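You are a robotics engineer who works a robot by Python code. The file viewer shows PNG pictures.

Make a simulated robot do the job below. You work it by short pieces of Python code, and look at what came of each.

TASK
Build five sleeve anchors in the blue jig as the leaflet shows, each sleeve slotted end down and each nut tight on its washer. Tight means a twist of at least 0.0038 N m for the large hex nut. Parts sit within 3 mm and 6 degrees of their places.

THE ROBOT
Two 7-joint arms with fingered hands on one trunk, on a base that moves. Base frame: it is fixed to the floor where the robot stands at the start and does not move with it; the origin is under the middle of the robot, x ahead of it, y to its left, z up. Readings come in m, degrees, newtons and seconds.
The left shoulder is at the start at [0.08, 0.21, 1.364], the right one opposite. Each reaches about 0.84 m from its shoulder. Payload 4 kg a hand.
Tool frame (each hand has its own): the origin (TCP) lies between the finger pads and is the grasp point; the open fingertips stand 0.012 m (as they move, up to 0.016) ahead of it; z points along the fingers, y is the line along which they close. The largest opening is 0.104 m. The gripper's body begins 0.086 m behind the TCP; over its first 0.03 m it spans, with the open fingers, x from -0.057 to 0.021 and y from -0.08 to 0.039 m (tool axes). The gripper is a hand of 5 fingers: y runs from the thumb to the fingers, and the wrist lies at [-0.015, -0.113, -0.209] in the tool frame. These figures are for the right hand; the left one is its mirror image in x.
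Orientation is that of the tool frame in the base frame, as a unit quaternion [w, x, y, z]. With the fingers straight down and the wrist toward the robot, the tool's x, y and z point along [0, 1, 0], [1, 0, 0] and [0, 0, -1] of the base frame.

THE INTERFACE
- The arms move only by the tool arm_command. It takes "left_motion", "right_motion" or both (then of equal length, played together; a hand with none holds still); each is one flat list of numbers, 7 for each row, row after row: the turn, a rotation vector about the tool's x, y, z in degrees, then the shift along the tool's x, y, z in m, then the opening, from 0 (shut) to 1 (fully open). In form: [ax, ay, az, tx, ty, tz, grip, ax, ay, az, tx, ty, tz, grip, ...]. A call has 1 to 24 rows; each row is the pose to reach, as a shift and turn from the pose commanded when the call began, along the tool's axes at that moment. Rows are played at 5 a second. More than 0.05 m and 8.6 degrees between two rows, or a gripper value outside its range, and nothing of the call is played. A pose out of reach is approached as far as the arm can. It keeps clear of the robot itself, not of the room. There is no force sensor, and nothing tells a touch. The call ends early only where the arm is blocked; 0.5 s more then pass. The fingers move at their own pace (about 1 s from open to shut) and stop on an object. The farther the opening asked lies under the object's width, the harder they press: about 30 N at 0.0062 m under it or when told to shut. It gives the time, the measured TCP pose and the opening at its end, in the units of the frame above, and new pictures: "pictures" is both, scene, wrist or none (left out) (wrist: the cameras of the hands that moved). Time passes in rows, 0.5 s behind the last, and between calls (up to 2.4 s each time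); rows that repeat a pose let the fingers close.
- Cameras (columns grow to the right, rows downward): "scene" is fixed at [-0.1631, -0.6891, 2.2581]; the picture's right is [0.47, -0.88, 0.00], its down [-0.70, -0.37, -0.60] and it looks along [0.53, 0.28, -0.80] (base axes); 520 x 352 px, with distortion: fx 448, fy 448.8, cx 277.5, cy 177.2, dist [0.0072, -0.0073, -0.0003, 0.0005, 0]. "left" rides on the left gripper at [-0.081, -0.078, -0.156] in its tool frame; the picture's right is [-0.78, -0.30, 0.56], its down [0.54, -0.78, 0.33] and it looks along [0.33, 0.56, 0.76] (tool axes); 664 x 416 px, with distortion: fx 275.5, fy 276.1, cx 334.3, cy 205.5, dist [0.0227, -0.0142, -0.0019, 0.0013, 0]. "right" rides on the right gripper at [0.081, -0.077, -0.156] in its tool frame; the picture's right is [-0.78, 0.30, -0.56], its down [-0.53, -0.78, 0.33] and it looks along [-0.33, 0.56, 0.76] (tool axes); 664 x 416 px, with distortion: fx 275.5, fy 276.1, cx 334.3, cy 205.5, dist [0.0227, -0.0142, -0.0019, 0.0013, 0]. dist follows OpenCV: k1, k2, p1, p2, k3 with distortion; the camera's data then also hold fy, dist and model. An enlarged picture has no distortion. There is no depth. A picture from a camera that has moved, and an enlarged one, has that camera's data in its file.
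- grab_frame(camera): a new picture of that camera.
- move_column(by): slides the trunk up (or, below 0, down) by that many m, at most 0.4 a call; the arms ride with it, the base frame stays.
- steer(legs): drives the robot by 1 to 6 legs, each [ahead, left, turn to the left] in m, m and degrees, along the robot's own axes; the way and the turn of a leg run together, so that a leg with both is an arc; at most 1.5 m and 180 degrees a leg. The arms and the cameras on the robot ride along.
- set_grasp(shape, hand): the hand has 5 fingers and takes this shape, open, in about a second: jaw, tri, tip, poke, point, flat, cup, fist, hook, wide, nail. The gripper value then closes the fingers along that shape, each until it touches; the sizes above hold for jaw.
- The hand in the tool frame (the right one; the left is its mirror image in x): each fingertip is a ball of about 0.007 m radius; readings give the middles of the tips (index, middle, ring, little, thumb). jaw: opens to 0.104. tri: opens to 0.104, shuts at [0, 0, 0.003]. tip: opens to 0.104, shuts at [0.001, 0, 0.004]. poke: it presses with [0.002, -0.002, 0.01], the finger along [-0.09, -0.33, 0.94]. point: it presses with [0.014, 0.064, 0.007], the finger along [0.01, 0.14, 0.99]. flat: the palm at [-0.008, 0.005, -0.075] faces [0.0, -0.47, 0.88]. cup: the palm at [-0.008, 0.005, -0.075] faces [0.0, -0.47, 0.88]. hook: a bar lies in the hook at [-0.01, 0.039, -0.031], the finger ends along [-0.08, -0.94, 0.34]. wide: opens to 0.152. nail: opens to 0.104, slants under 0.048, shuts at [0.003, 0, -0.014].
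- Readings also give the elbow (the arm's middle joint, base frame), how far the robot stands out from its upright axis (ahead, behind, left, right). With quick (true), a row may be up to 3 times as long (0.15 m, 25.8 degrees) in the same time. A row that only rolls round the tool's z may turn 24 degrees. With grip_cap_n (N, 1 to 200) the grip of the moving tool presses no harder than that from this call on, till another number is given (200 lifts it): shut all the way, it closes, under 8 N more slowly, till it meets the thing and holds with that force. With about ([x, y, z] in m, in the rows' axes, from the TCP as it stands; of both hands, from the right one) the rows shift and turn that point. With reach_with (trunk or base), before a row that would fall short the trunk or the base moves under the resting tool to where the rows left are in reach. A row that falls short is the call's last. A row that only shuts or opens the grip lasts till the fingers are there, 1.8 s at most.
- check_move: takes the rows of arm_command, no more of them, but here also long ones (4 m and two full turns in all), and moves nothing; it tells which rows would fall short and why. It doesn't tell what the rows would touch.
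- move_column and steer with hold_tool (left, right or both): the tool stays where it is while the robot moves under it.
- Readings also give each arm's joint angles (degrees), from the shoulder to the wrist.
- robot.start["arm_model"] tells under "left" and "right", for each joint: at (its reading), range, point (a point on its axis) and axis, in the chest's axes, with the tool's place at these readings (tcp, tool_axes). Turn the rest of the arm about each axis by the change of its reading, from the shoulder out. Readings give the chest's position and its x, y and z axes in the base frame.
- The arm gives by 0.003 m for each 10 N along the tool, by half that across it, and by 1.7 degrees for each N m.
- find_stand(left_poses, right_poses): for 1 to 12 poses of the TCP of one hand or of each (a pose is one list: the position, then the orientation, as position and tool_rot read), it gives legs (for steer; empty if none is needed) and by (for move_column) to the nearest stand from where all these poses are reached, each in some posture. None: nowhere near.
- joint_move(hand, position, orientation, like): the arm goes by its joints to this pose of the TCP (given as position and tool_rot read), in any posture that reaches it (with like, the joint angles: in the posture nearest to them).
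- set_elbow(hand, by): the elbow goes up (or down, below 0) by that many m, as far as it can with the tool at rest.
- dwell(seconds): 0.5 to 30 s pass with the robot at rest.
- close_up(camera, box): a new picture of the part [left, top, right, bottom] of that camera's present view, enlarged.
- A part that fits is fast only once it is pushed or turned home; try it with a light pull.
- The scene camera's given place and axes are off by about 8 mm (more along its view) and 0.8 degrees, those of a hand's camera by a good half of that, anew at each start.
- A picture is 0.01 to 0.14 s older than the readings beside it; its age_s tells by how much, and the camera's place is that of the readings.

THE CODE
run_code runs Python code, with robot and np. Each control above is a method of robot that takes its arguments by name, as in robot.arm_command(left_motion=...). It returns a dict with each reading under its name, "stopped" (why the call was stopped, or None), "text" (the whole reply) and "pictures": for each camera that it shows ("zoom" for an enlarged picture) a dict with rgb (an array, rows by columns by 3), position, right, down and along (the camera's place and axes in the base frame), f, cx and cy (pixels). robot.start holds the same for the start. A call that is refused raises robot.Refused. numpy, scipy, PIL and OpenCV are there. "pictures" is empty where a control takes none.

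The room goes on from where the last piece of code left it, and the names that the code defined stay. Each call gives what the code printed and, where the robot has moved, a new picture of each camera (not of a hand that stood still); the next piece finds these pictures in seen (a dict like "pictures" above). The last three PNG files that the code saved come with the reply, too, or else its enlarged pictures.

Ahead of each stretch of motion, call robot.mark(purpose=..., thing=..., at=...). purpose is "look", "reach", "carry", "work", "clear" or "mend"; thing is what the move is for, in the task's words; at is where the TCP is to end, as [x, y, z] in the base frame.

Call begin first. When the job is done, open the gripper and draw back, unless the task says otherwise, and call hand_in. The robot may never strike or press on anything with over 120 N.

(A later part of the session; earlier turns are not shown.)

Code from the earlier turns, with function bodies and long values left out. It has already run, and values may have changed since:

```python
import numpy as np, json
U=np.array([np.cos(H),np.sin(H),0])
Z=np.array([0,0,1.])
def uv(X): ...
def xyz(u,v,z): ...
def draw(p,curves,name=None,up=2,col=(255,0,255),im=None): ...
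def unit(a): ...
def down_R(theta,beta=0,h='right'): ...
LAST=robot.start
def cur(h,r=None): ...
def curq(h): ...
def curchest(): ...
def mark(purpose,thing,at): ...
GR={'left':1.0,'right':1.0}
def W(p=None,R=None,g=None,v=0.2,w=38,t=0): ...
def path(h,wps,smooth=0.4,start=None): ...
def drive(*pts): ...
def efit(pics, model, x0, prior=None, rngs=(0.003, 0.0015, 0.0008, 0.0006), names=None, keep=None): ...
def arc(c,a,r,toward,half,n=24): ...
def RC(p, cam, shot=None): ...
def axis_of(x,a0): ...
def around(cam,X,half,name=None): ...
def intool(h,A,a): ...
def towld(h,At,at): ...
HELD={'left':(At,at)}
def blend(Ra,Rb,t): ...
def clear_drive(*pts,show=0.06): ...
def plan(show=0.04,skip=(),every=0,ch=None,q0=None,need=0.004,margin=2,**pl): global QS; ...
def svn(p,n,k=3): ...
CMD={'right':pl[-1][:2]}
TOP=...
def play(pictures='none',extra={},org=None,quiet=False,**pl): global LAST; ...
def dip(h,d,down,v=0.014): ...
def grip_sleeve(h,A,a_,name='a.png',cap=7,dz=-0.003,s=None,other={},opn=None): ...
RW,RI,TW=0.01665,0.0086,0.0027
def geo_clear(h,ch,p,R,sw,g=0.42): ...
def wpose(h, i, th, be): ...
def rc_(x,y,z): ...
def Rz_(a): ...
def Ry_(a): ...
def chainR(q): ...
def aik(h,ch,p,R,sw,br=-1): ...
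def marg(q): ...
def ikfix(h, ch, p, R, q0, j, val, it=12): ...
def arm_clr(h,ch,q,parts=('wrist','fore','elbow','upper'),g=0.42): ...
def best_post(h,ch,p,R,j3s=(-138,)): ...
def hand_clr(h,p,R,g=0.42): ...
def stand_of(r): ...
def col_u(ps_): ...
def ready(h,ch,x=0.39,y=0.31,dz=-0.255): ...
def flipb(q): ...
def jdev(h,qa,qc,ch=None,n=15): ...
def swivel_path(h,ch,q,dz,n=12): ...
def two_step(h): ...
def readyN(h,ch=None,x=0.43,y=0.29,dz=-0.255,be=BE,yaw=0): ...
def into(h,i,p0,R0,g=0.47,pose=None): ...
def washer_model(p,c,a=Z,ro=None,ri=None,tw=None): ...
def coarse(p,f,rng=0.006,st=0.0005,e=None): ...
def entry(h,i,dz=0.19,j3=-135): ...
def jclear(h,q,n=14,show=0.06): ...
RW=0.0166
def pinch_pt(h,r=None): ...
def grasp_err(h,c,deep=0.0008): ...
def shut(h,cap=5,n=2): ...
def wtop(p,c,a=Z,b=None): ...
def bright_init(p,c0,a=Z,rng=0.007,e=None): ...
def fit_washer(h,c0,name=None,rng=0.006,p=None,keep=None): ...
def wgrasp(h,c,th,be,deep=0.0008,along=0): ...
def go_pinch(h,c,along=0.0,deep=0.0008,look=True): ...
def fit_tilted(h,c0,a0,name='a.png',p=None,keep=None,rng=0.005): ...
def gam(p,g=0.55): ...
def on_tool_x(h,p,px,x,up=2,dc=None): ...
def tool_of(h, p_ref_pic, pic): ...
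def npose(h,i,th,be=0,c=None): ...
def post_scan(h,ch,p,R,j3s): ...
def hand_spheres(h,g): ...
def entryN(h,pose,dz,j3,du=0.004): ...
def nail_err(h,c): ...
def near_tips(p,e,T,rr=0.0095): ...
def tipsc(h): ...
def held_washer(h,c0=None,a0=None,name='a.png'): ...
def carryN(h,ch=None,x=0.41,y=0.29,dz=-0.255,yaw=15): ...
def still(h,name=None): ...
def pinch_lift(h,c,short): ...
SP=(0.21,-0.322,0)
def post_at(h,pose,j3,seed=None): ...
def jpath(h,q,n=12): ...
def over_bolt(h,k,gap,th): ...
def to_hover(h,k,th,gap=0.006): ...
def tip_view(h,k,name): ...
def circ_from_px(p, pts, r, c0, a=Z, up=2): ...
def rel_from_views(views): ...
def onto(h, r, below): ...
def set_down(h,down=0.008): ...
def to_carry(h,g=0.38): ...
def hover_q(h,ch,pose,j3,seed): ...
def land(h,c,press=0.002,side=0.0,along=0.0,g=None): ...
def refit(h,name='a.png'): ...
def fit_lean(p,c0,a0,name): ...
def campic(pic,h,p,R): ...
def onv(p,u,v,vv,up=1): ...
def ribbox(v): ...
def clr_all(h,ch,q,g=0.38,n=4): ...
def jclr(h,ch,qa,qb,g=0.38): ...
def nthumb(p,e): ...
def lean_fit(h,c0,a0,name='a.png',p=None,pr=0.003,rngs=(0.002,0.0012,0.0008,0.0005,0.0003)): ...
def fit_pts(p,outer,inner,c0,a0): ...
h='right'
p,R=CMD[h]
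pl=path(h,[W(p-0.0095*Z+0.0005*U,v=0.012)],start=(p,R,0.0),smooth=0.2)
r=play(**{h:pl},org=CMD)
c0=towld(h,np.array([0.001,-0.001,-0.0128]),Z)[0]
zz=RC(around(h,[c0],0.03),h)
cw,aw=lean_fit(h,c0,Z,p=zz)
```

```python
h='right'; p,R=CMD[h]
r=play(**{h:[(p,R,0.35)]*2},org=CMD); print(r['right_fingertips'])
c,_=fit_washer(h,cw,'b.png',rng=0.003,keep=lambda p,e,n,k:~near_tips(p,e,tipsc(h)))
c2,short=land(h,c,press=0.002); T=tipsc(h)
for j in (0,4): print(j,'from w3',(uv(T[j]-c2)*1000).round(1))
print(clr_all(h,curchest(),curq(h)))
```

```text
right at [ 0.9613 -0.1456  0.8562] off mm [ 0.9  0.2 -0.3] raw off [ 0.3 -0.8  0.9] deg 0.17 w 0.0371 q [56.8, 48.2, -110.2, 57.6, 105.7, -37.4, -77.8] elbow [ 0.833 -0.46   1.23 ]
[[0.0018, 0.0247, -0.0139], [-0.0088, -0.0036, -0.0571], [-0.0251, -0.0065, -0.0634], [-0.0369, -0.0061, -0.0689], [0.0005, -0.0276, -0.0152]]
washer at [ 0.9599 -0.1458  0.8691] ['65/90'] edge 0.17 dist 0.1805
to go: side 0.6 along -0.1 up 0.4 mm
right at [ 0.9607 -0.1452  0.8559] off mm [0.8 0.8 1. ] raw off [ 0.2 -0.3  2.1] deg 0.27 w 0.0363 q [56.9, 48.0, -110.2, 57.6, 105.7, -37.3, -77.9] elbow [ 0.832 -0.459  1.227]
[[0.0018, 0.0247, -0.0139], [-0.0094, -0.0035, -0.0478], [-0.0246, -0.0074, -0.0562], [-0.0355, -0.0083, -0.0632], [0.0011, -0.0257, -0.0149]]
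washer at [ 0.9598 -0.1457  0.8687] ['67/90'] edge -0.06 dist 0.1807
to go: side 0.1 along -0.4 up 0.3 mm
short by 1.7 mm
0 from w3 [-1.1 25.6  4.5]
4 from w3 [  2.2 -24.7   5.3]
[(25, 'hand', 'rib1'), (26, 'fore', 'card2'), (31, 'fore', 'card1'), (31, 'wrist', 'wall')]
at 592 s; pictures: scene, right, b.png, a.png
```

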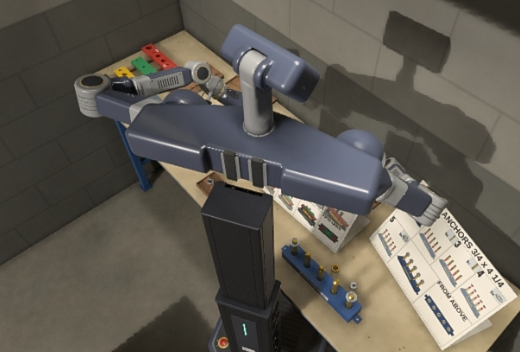

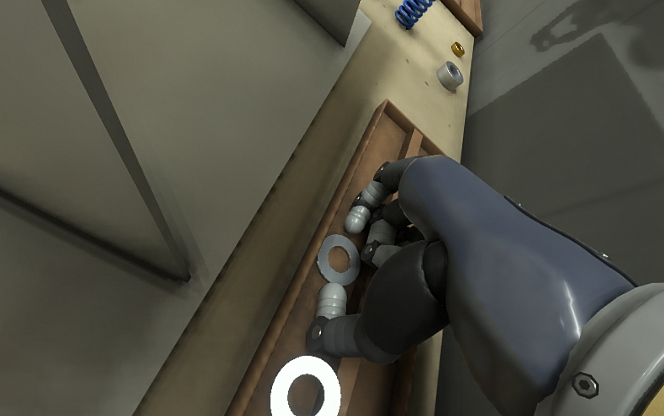

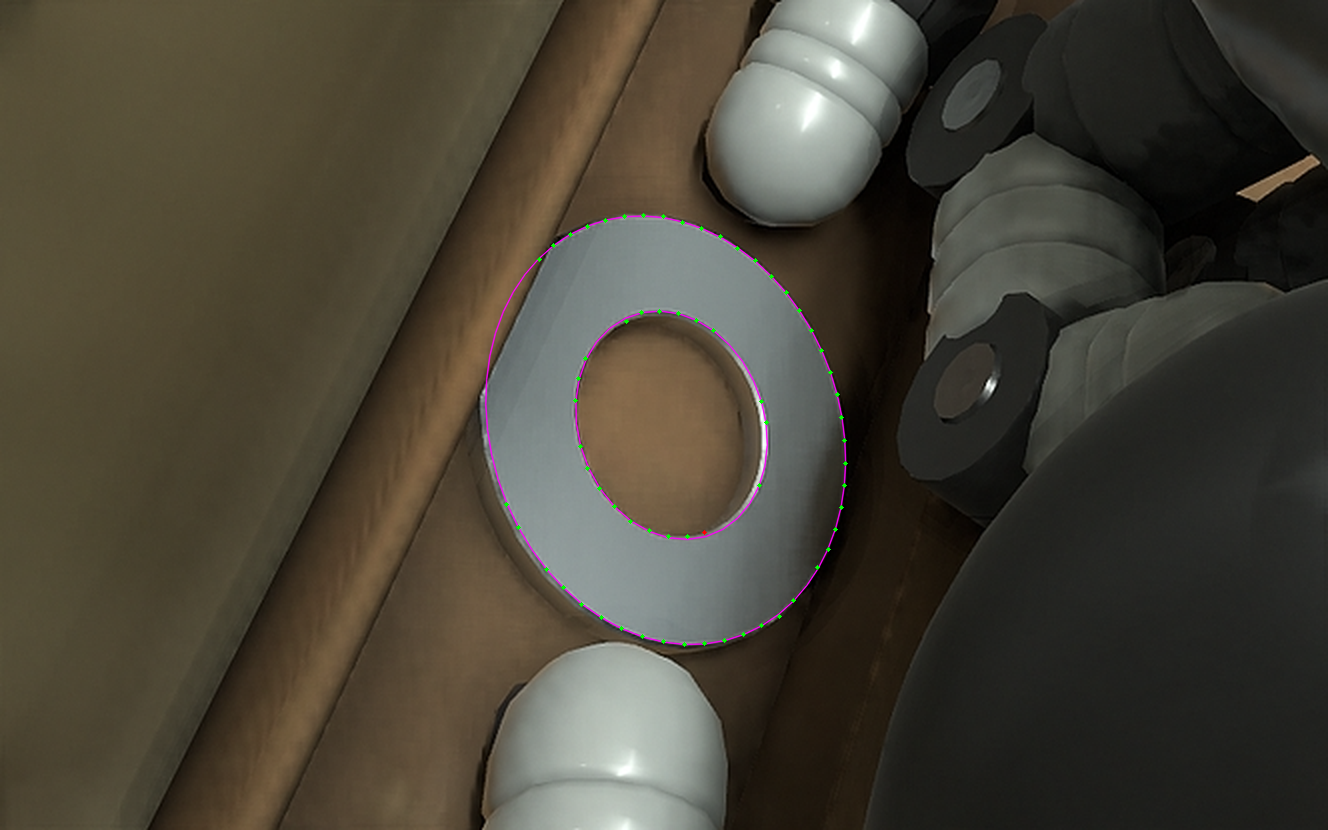

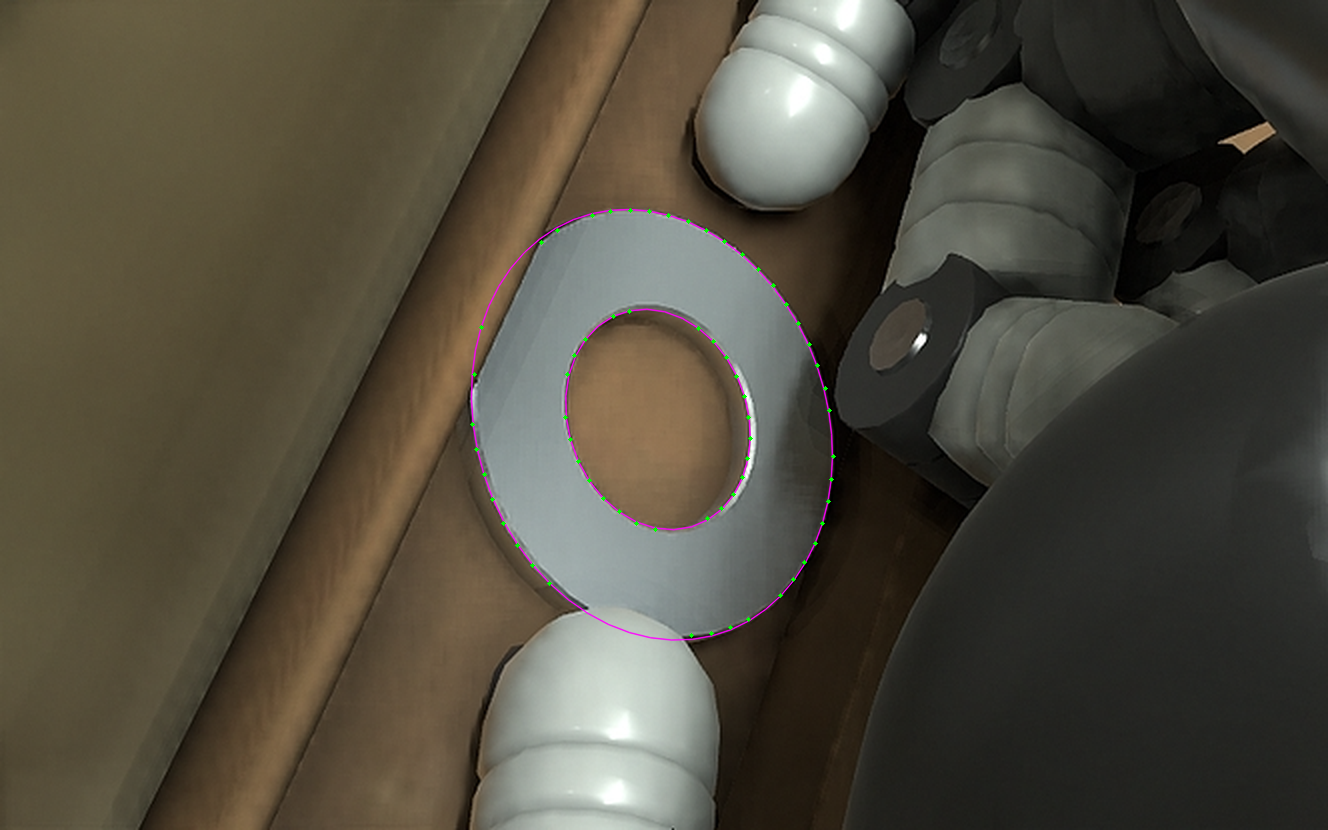

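```python
h='right'; ok=pinch_lift(h,c2,short); print(ok)
if LAST['right_grip_width']>0.024:
    p,R=CMD[h]; pl=path(h,[W(p+0.016*Z,v=0.03)],start=(p,R,0.0),smooth=0.3); r=play(**{h:pl},org=CMD); refit(h,'b.png')
```

```text
right at [ 0.9598 -0.1444  0.8562] off mm [-0.2  1.5  1.2] raw off [0.2 2.  2.1] deg 0.25 w 0.0291 q [56.8, 48.0, -110.2, 57.5, 105.6, -37.3, -77.8] elbow [ 0.832 -0.459  1.227]
[[0.0014, 0.0213, -0.0142], [-0.0089, -0.0048, -0.0491], [-0.0259, -0.0072, -0.0572], [-0.0355, -0.0083, -0.0632], [0.0015, -0.0239, -0.0149]]
right washer ['55/90'] [ 0.9598 -0.1444  0.8681] in tool [  0.4   0.1 -11.9] tilt u,v [-0.7 -0.7] tips: up [6.7, 7.8] r [21.7, 23.5] w 0.0291
right at [ 0.9595 -0.1445  0.8593] off mm [-0.4  1.4 -0.6] raw off [-1.   0.7  1. ] deg 0.11 w 0.0274 q [57.1, 48.5, -110.6, 58.5, 105.1, -37.2, -76.9] elbow [ 0.835 -0.458  1.23 ]
right washer ['60/90'] [ 0.9593 -0.1441  0.8707] in tool [  0.6   0.5 -11.3] tilt u,v [-1.3  0. ] tips: up [7.6, 8.2] r [21.3, 21.4] w 0.0274
rose 2.6 mm
True
right at [ 0.9592 -0.1453  0.8745] off mm [-0.7  0.7 -1.5] raw off [-0.9  0.9 -0.8] deg 0.09 w 0.0273 q [58.2, 51.2, -112.6, 62.2, 105.2, -36.7, -73.8] elbow [ 0.837 -0.467  1.244]
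right ['76/110'] in tool [  1.    0.2 -12. ] tilt [3.7 0.9] w 0.0273
at 596 s; pictures: scene, right, a.png, b.png
```

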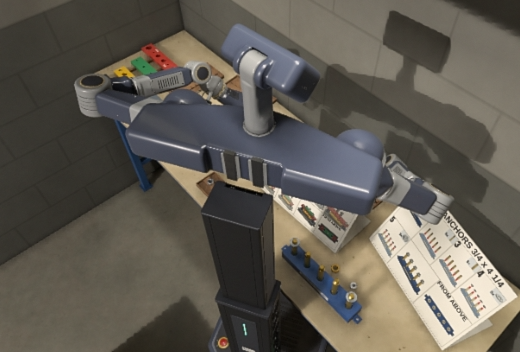

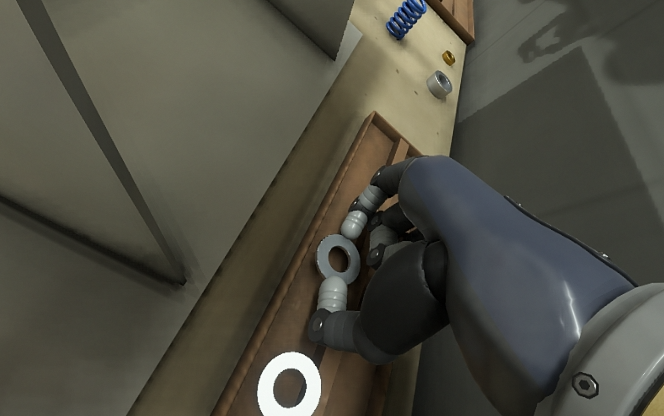

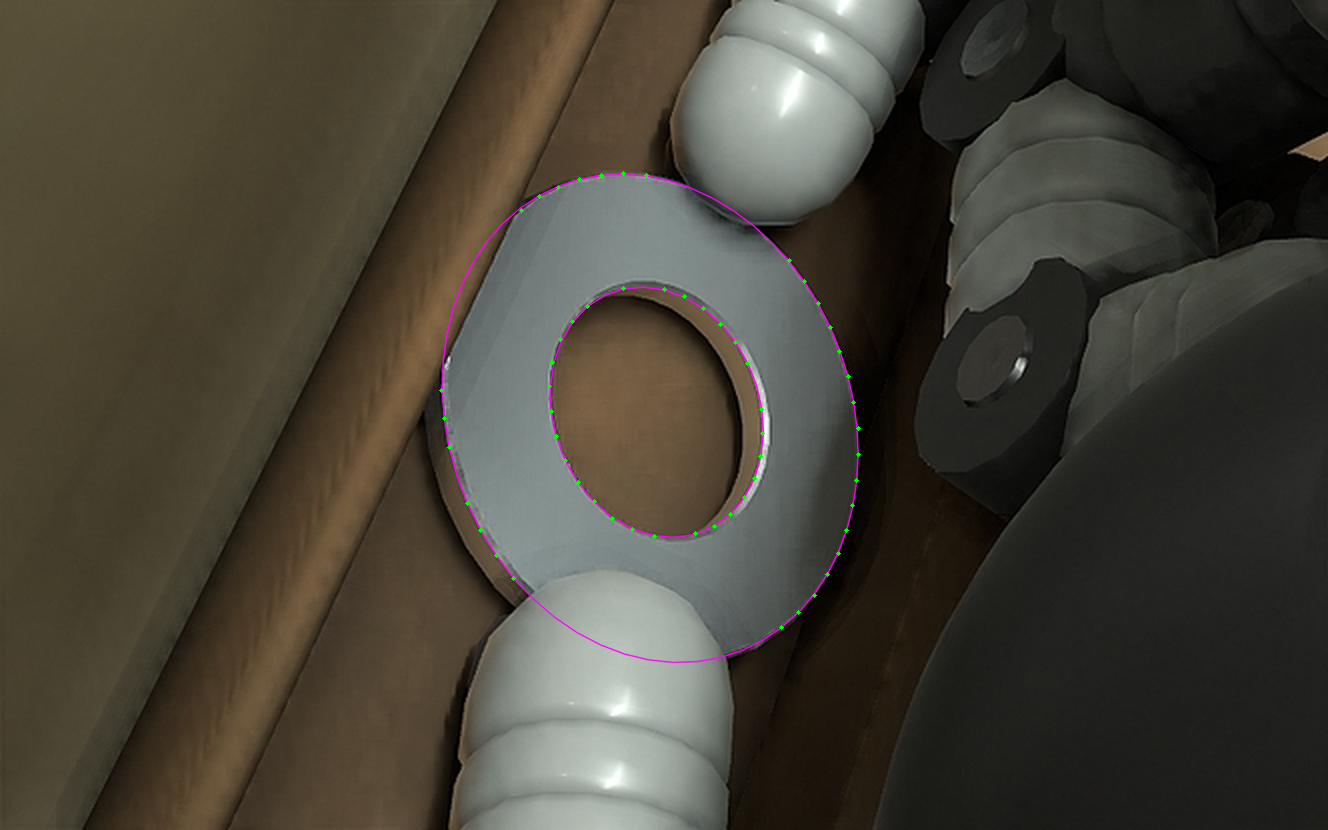

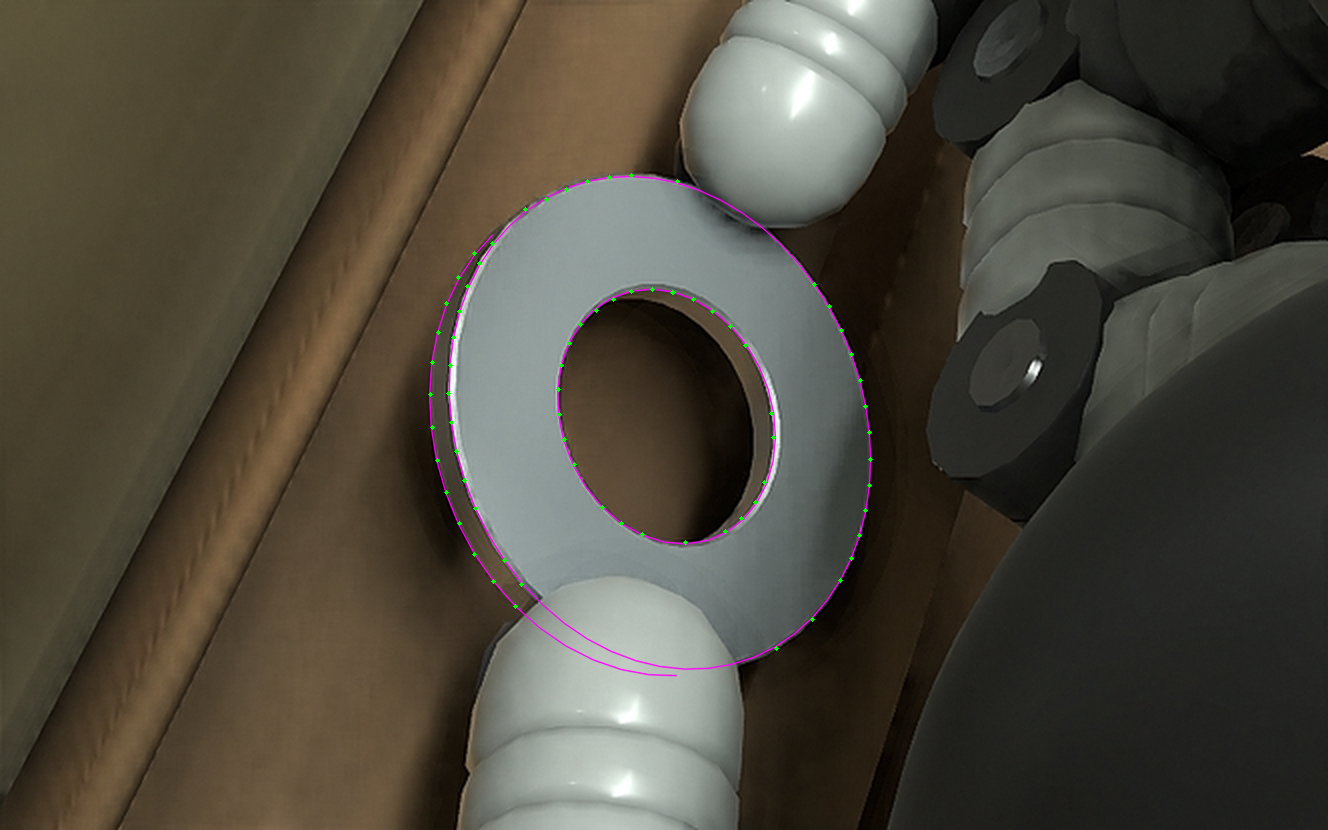

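```python
h='right'; p,R=CMD[h]; v0=uv(p)[1]
wp=[W(xyz(0.984,v0,0.935),down_R(88),v=0.07,w=10),W(xyz(0.986,v0,1.0),v=0.08),W(xyz(0.975,v0-0.01,1.07),v=0.08),W(xyz(0.945,v0-0.03,1.166),down_R(80),v=0.08,w=12)]
PL=path(h,wp,start=(p,R,0.0)); print(plan(**{h:PL},every=2,need=0.008,skip=('table',)))
print([round(uv(x[0])[2],3) for x in PL])
```

```text
right 22 rows; end q [  75.   94. -104.  110.  103.  -40.  -23.] miss 0.0 limit margin 30.0 (j2 row 21) max step 3.0
[[  58.   52. -112.   62.  105.  -37.  -73.]
 [  59.   55. -113.   67.  104.  -36.  -68.]
 [  60.   59. -114.   71.  102.  -34.  -61.]
 [  61.   63. -114.   76.  101.  -34.  -56.]
 [  62.   68. -114.   80.  101.  -36.  -51.]
 [  63.   72. -113.   85.  101.  -37.  -48.]
 [  65.   76. -112.   90.  102.  -38.  -44.]
 [  67.   80. -110.   95.  102.  -40.  -40.]
 [  70.   85. -109.  101.  102.  -39.  -34.]
 [  72.   89. -107.  106.  102.  -40.  -28.]
 [  74.   93. -105.  110.  103.  -40.  -23.]]
clearance: [('right hand card1', 14, 7), ('right wrist wall', 14, 8), ('right hand wall', 27, 8), ('right fore card2', 31, 0), ('right fore wall', 31, 8), ('right hand rib1', 33, 0), ('right fore card1', 40, 0)]
22 rows: every row is in reach
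True
[np.float64(0.879), np.float64(0.888), np.float64(0.901), np.float64(0.914), np.float64(0.926), np.float64(0.94), np.float64(0.956), np.float64(0.971), np.float64(0.987), np.float64(1.002), np.float64(1.018), np.float64(1.033), np.float64(1.048), np.float64(1.064), np.float64(1.078), np.float64(1.093), np.float64(1.108), np.float64(1.122), np.float64(1.137), np.float64(1.152), np.float64(1.162), np.float64(1.166)]
at 596 s; pictures: scene
```

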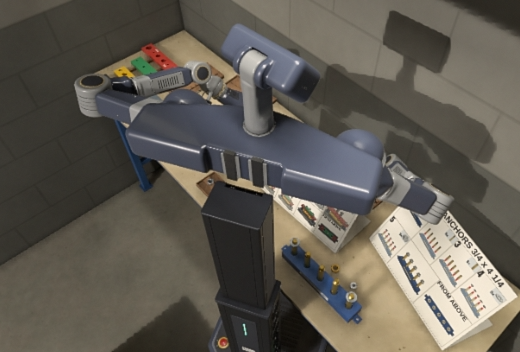

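```python
h='right'; mark('carry','washer',PL[-1][0]); r=play(**{h:PL[:11]},org=CMD); refit(h,'a.png'); print(clr_all(h,curchest(),curq(h)))
if r['right_grip_width']>0.024 and not r.get('stopped') and plan(**{h:PL[11:]},need=0.008):
    r=play(**{h:PL[11:]},org=CMD); refit(h,'b.png'); refit('left',None); print(clear_drive(SP))
```

```text
right at [ 0.9834 -0.1476  1.0167] off mm [ 0.2  0.9 -1. ] raw off [ 0.9  1.3 -0.7] deg 0.2 w 0.0273 q [63.4, 72.2, -113.2, 86.1, 100.7, -36.5, -46.5] elbow [ 0.866 -0.511  1.341]
right ['73/110'] in tool [  1.3  -0.  -12.4] tilt [4.1 1.4] w 0.0273
[(19, 'wrist', 'wall'), (32, 'hand', 'wall'), (37, 'fore', 'wall'), (38, 'hand', 'card1')]
right 11 rows; end q [  75.   94. -104.  110.  103.  -40.  -23.] miss 0.0 limit margin 30.0 (j2 row 10) max step 3.0
clearance: [('right wrist wall', 18, 0), ('right hand wall', 32, 0), ('right fore wall', 36, 0)]
11 rows: every row is in reach
right at [ 0.9455 -0.1759  1.1659] off mm [ 0.5  0.  -0.1] raw off [0.  0.4 0.7] deg 0.41 w 0.0273 q [74.9, 93.3, -104.1, 110.7, 102.2, -40.3, -22.9] elbow [ 0.838 -0.567  1.45 ]
right ['68/110'] in tool [  1.1   0.  -12.3] tilt [3.9 0.8] w 0.0273
left ['74/110'] in tool [-1.9 -2.1 -9.4] tilt [0.8 2.1] w 0.0268
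drive clearance: [('right hand card1', 49), ('base leg 0', 58)]
0.049466453369613556
at 601 s; pictures: scene, right, a.png, b.png
```

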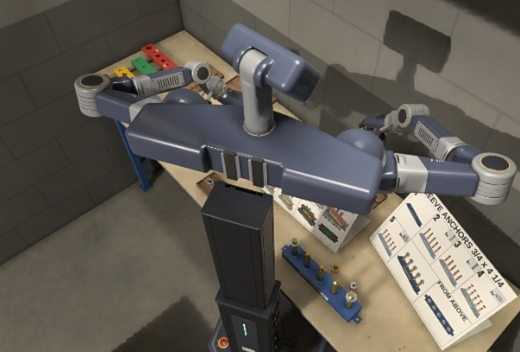

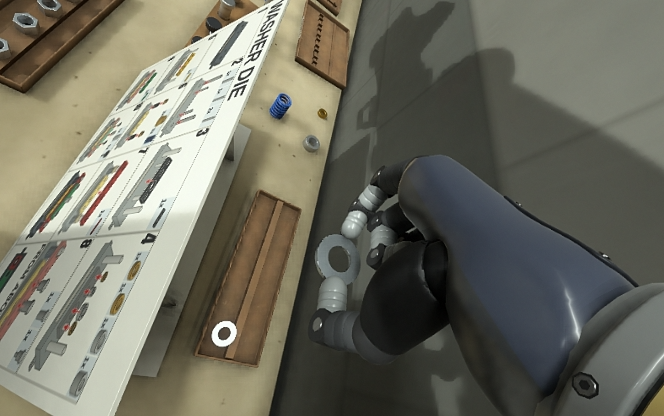

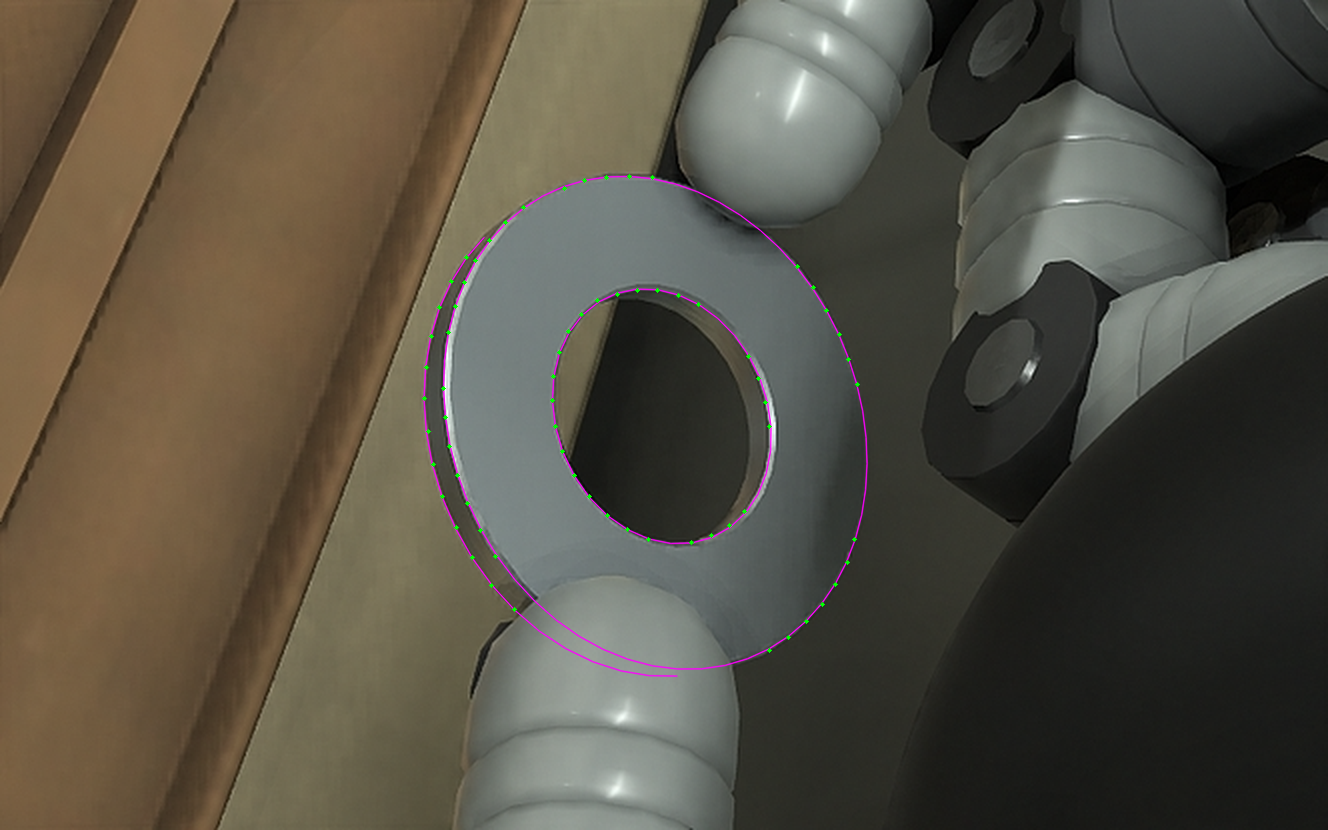

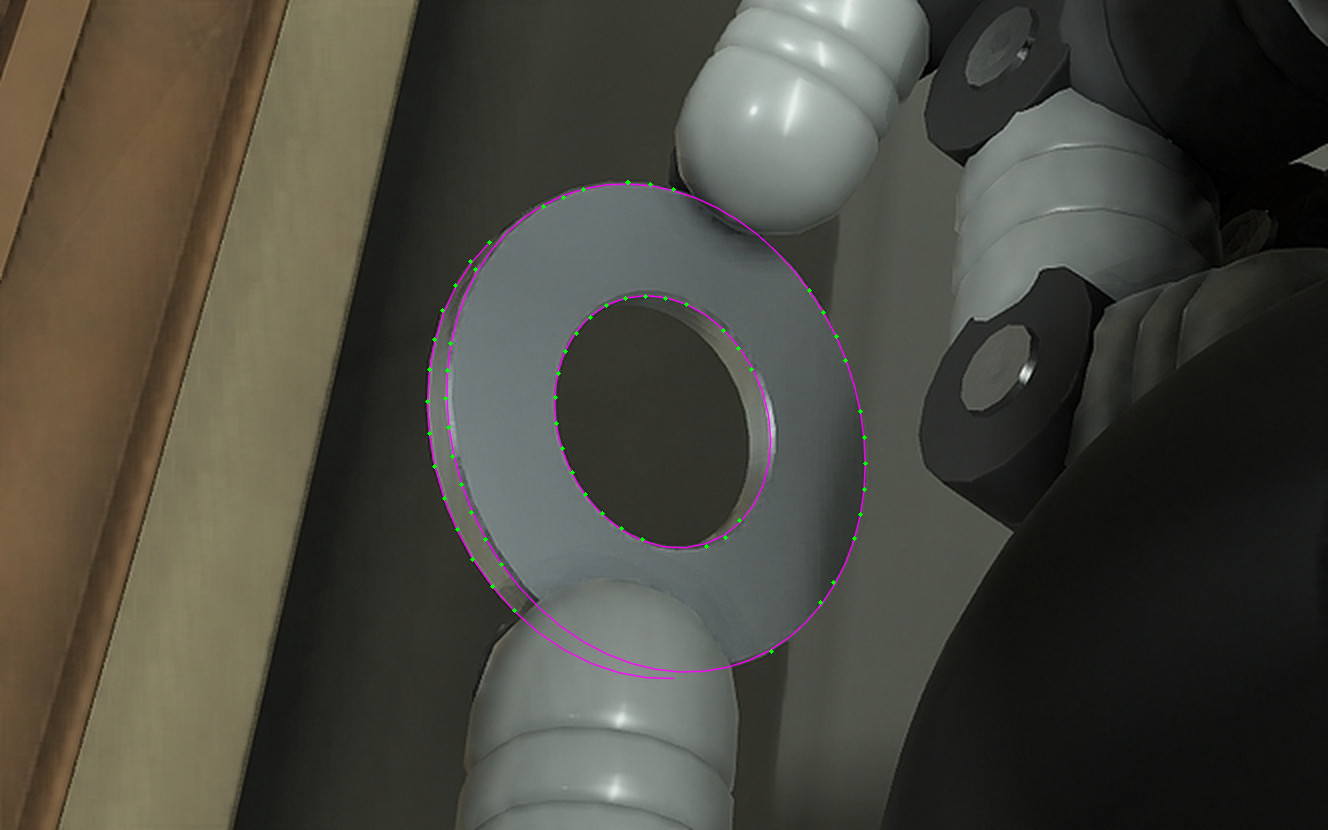

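```python
mark('carry','washer',TOP[1]); r=drive(SP); refit('left','a.png'); refit('right','b.png')
for thl,thr in ((-50,45),(-55,35),(-45,50)):
    pl={'left':to_hover('left',1,thl),'right':to_hover('right',3,thr)}
    print(thl,thr,plan(**pl,skip=(('left','b1'),('right','b3'))))
```

```text
stand (array([ 0.2092, -0.3262,  1.4264]), np.float64(0.07606602922029898), [0.0908, -0.3736, -19.6])
left ['20/110'] in tool [-1.7 -1.8 -8. ] tilt [-6.7  3.1] w 0.027
right ['48/110'] in tool [ -0.1   0.4 -10.4] tilt [4.  0.6] w 0.0265
left 13 rows; end q [  56.   56. -121.   99.   45.  -31.   14.] miss 0.0 limit margin 26.0 (j3 row 12) max step 12.0
right 13 rows; end q [  55.   55. -122.  101.   32.  -37.   29.] miss 0.0 limit margin 25.0 (j3 row 12) max step 12.0
clearance: [('left hand b0', 25, 12), ('right hand b4', 29, 12), ('right hand b2', 32, 12), ('left hand b2', 33, 12)]
13 rows: every row is in reach
-50 45 True
left 13 rows; end q [  53.   60. -122.   97.   54.  -28.    6.] miss 0.0 limit margin 25.0 (j3 row 12) max step 10.0
right 13 rows; end q [  57.   50. -122.  103.   20.  -44.   42.] miss 0.0 limit margin 25.0 (j3 row 12) max step 15.0
clearance: [('left hand b0', 23, 12), ('left hand b2', 32, 12), ('right hand b4', 34, 12), ('right hand b2', 36, 12)]
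13 rows: every row is in reach
-55 35 True
left 13 rows; end q [  59.   53. -121.  101.   37.  -35.   21.] miss 0.0 limit margin 26.0 (j3 row 12) max step 15.0
right 13 rows; end q [  53.   58. -122.  100.   39.  -33.   22.] miss 0.0 limit margin 25.0 (j3 row 12) max step 11.0
clearance: [('right hand b4', 26, 12), ('left hand b0', 27, 12), ('right hand b2', 31, 12), ('left hand b2', 35, 12)]
13 rows: every row is in reach
-45 50 True
at 604 s; pictures: scene, right, left, a.png, b.png
```

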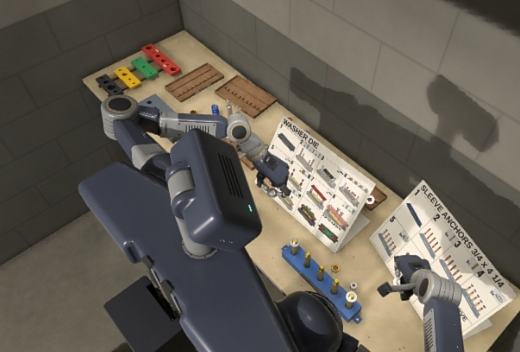

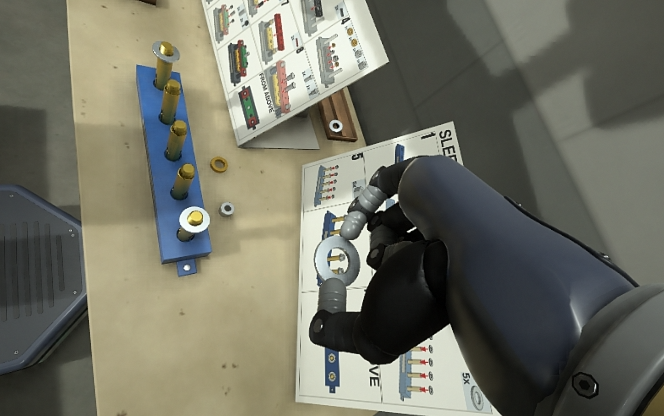

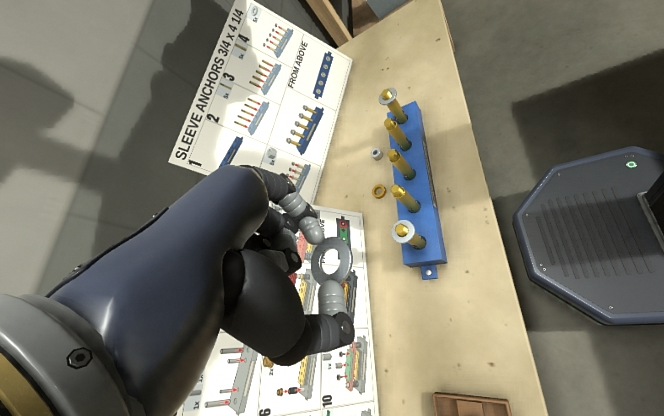

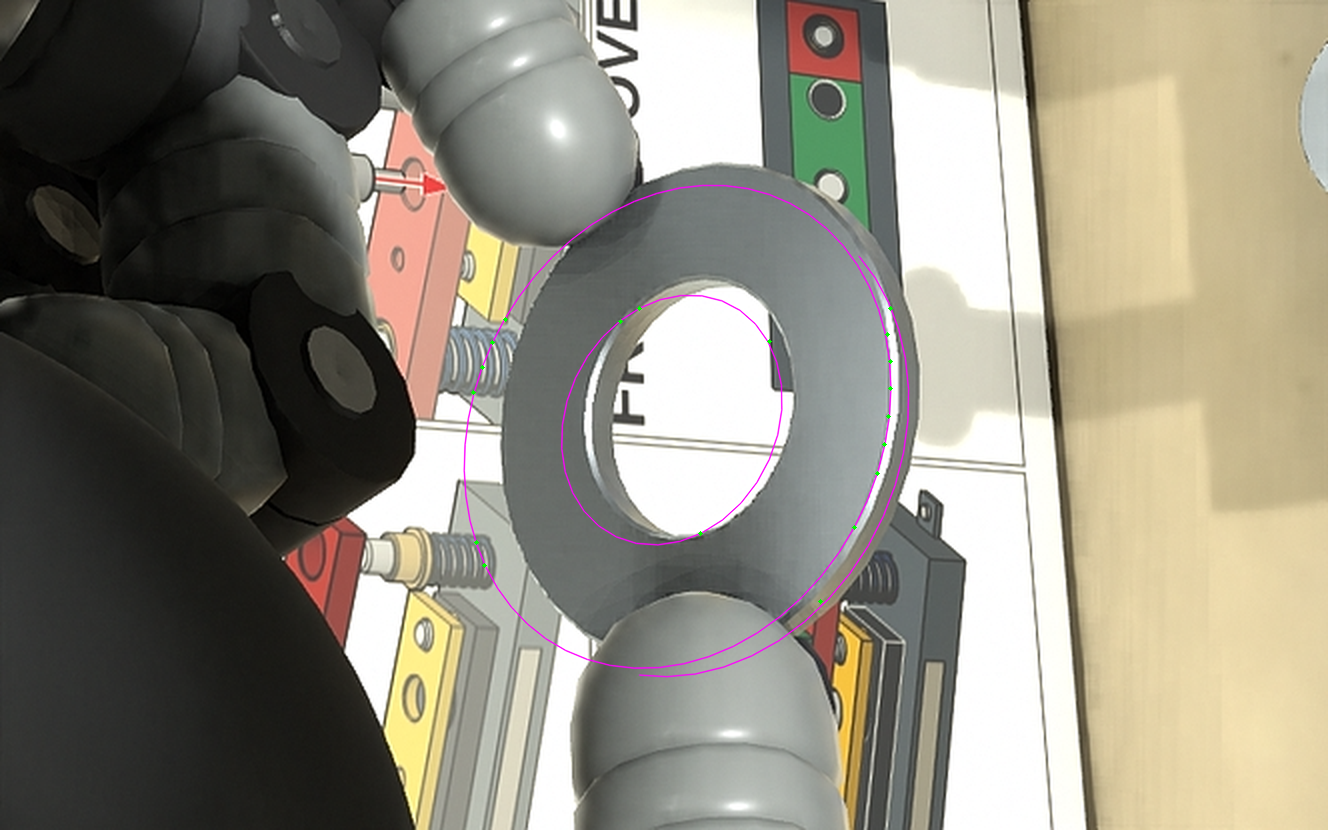

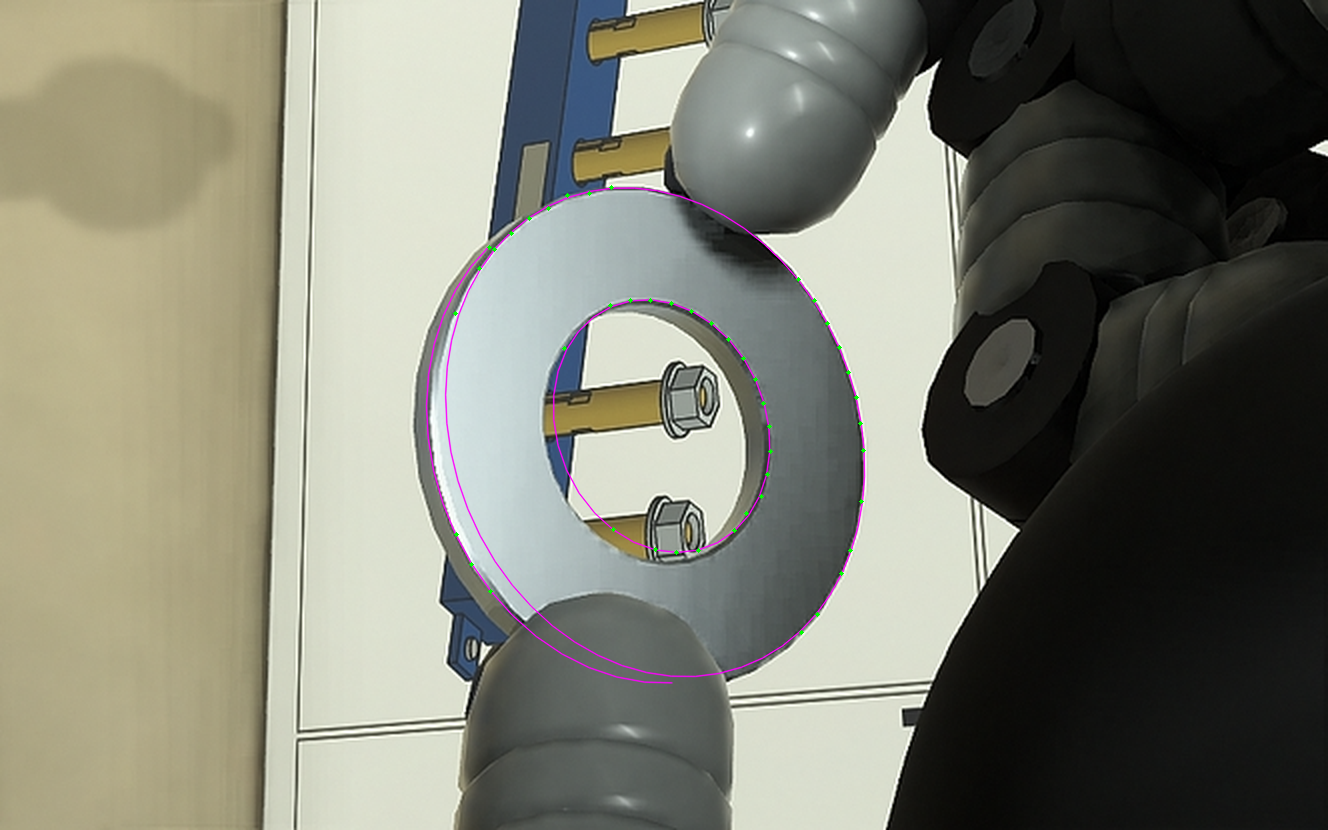

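```python
HELD['left']=(np.array([-0.0019,-0.0021,-0.0094]),np.array([0.014,0.036,-1.0])); HELD['right']=(np.array([0.0011,0,-0.0123]),np.array([0.068,0.014,-1.0]))
def refit2(h,name='a.png'):
    c0,a0=towld(h,HELD[h][0],unit(HELD[h][1])); po=RC(around(h,[c0],0.028),h); T=tipsc(h); R=cur(h)[1]; best=(-1,)
    for dx in (-0.0025,-0.0012,0,0.0012,0.0025):
      for dz in (-0.001,0.001):
        c1=c0+dx*R[:,0]+dz*R[:,2]
        x,info,sd=efit([po],lambda x,p,k:wtop(p,c1+x[:3],axis_of(x[3:5]*20,a0),0)+[arc(c1+x[:3]-TW*axis_of(x[3:5]*20,a0),axis_of(x[3:5]*20,a0),RW,p['position']-c0,70,20)],np.zeros(5),prior=lambda x:x/0.003,rngs=(0.0009,0.0005,0.0003),keep=lambda p,e,n,k: ~near_tips(p,e,T))
        n=int(info[0].split('/')[0])
        if n>best[0]: best=(n,c1+x[:3],axis_of(x[3:5]*20,a0))
    n,c,a=best; HELD[h]=intool(h,c,a); draw(po,wtop(po,c,a,0)+[arc(c-TW*a,a,RW,po['position']-c,70,20)],name); print(h,n,'in tool',(HELD[h][0]*1000).round(1),'tilt',np.degrees(HELD[h][1][:2]).round(1),'w',LAST[h+'_grip_width'])
refit2('left','a.png'); refit2('right','b.png')
```

```text
left 76 in tool [-3.8 -2.  -8.6] tilt [1.7 0.6] w 0.027
right 61 in tool [  1.5  -1.3 -12.5] tilt [ 4.3 -2.1] w 0.0265
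at 604 s; pictures: a.png, b.png
```

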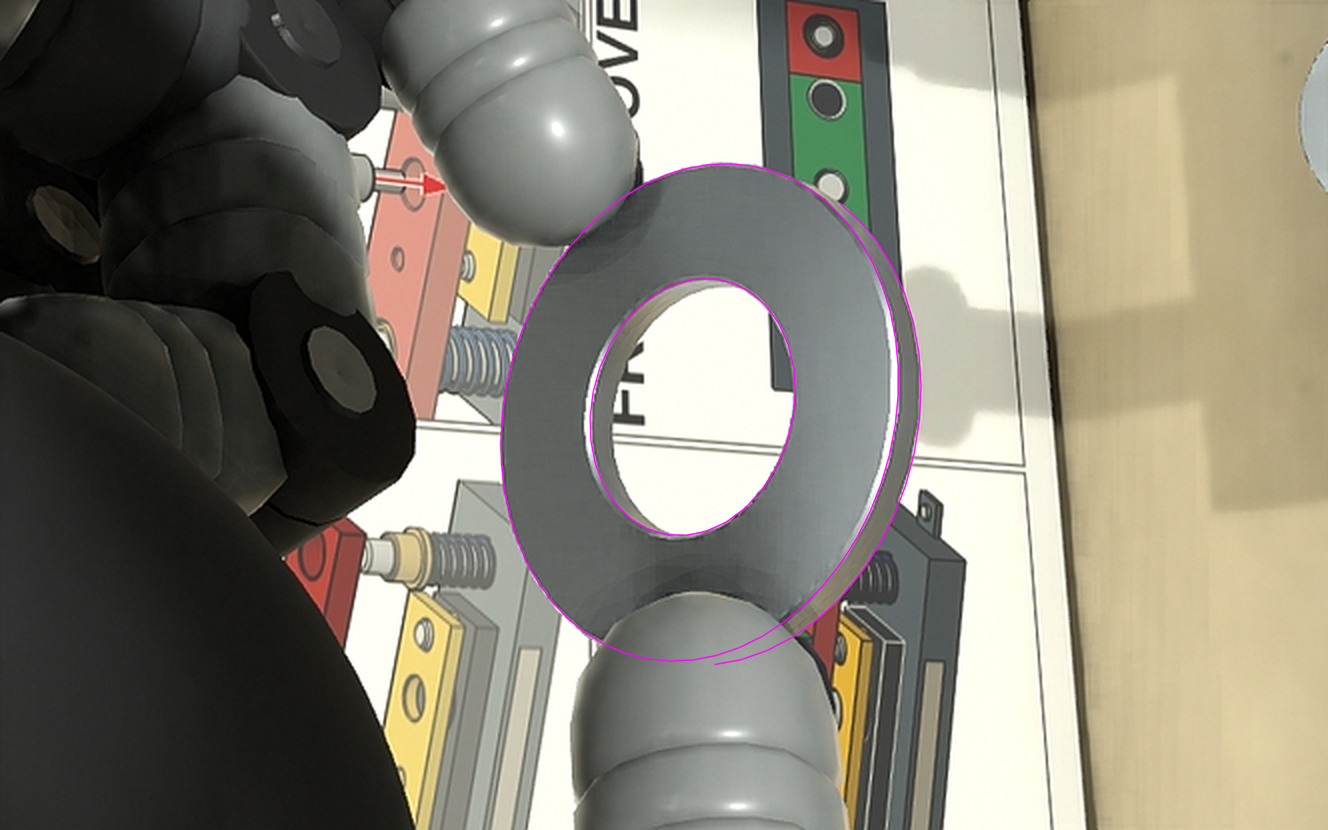

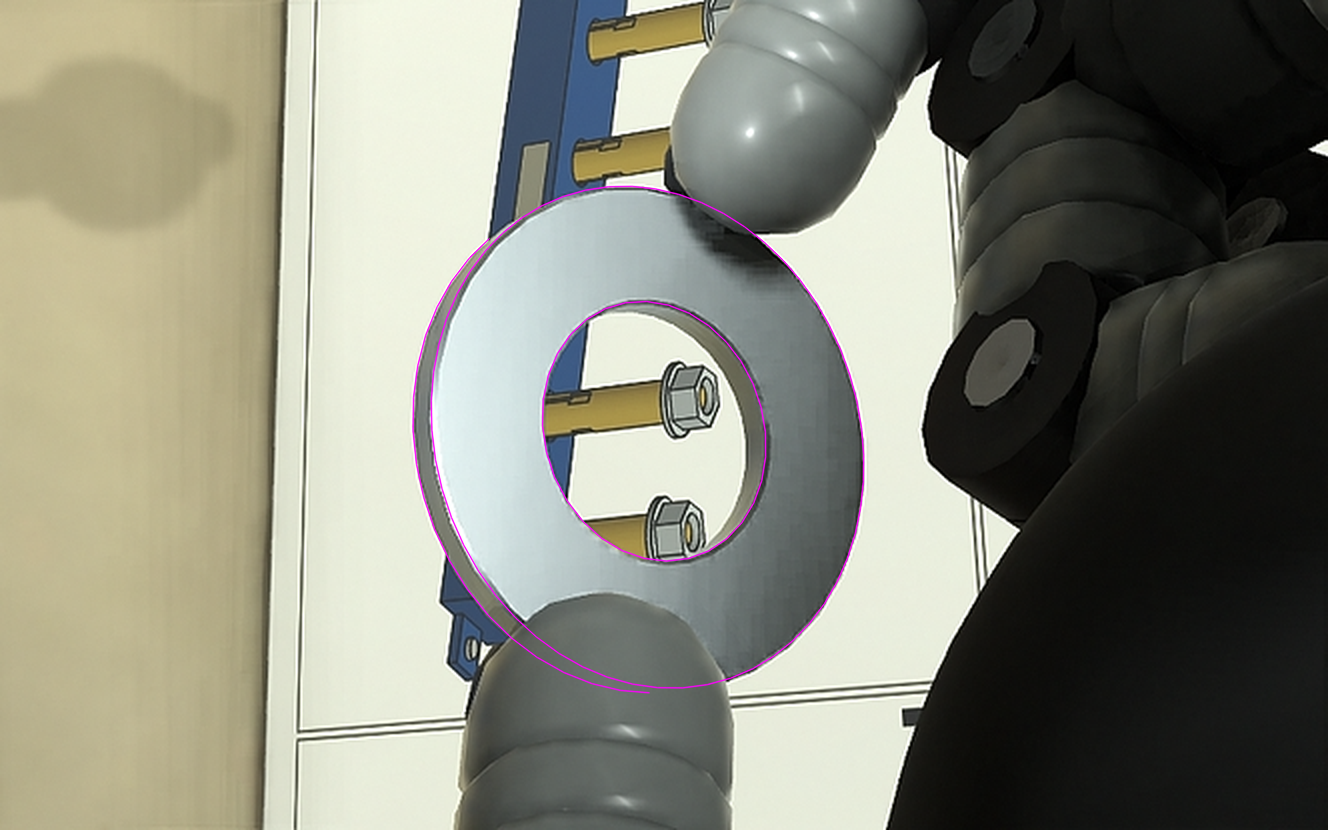

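```python
def to_hover(h,k,th,gap=0.006,v=0.075):
    p,R=over_bolt(h,k,gap,th); p0,R0=cur(h)
    return path(h,[W(p+0.05*Z+0.12*(p0-p)*[1,1,0],blend(R0,R,0.9),v=v,w=15),W(p+0.015*Z,R,v=0.06),W(p,v=0.04)],smooth=0.6)
pl={'left':to_hover('left',1,-55),'right':to_hover('right',3,50)}
if plan(**pl,skip=(('left','b1'),('right','b3'))):
    mark('carry','washer',pl['left'][-1][0]); r=play(**pl)
    refit2('left',None); refit2('right',None)
    PL_=tip_view('left',1,'a.png'); PR_=tip_view('right',3,'b.png')
```

```text
left 21 rows; end q [  54.   57. -120.  100.   40.  -34.   13.] miss 0.0 limit margin 27.0 (j3 row 20) max step 6.0
right 22 rows; end q [  50.   60. -122.   99.   41.  -34.   24.] miss 0.0 limit margin 25.0 (j3 row 21) max step 5.0
clearance: [('left hand b0', 24, 20), ('right hand b4', 25, 21), ('right hand b2', 29, 21), ('left hand b2', 31, 20)]
22 rows: every row is in reach
left at [ 0.6027 -0.2597  0.9771] off mm [ 1.4  1.4 -0.2] raw off [ 2.3  1.1 -1.8] deg 0.39 w 0.027 q [54.7, 55.8, -120.8, 100.5, 38.3, -34.9, 13.3] elbow [0.42  0.101 1.269]
right at [ 0.5987 -0.3847  0.9712] off mm [ 1.2  0.7 -2.9] raw off [1.1 0.2 0.1] deg 0.14 w 0.0271 q [50.9, 59.3, -122.1, 99.9, 39.4, -34.2, 24.3] elbow [ 0.443 -0.747  1.285]
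left 69 in tool [-3.7 -2.  -8.4] tilt [1.6 0.7] w 0.027
right 61 in tool [  0.2   0.  -10.9] tilt [ 4.5 -1.9] w 0.0271
at 608 s; pictures: scene, right, left, a.png, b.png
```

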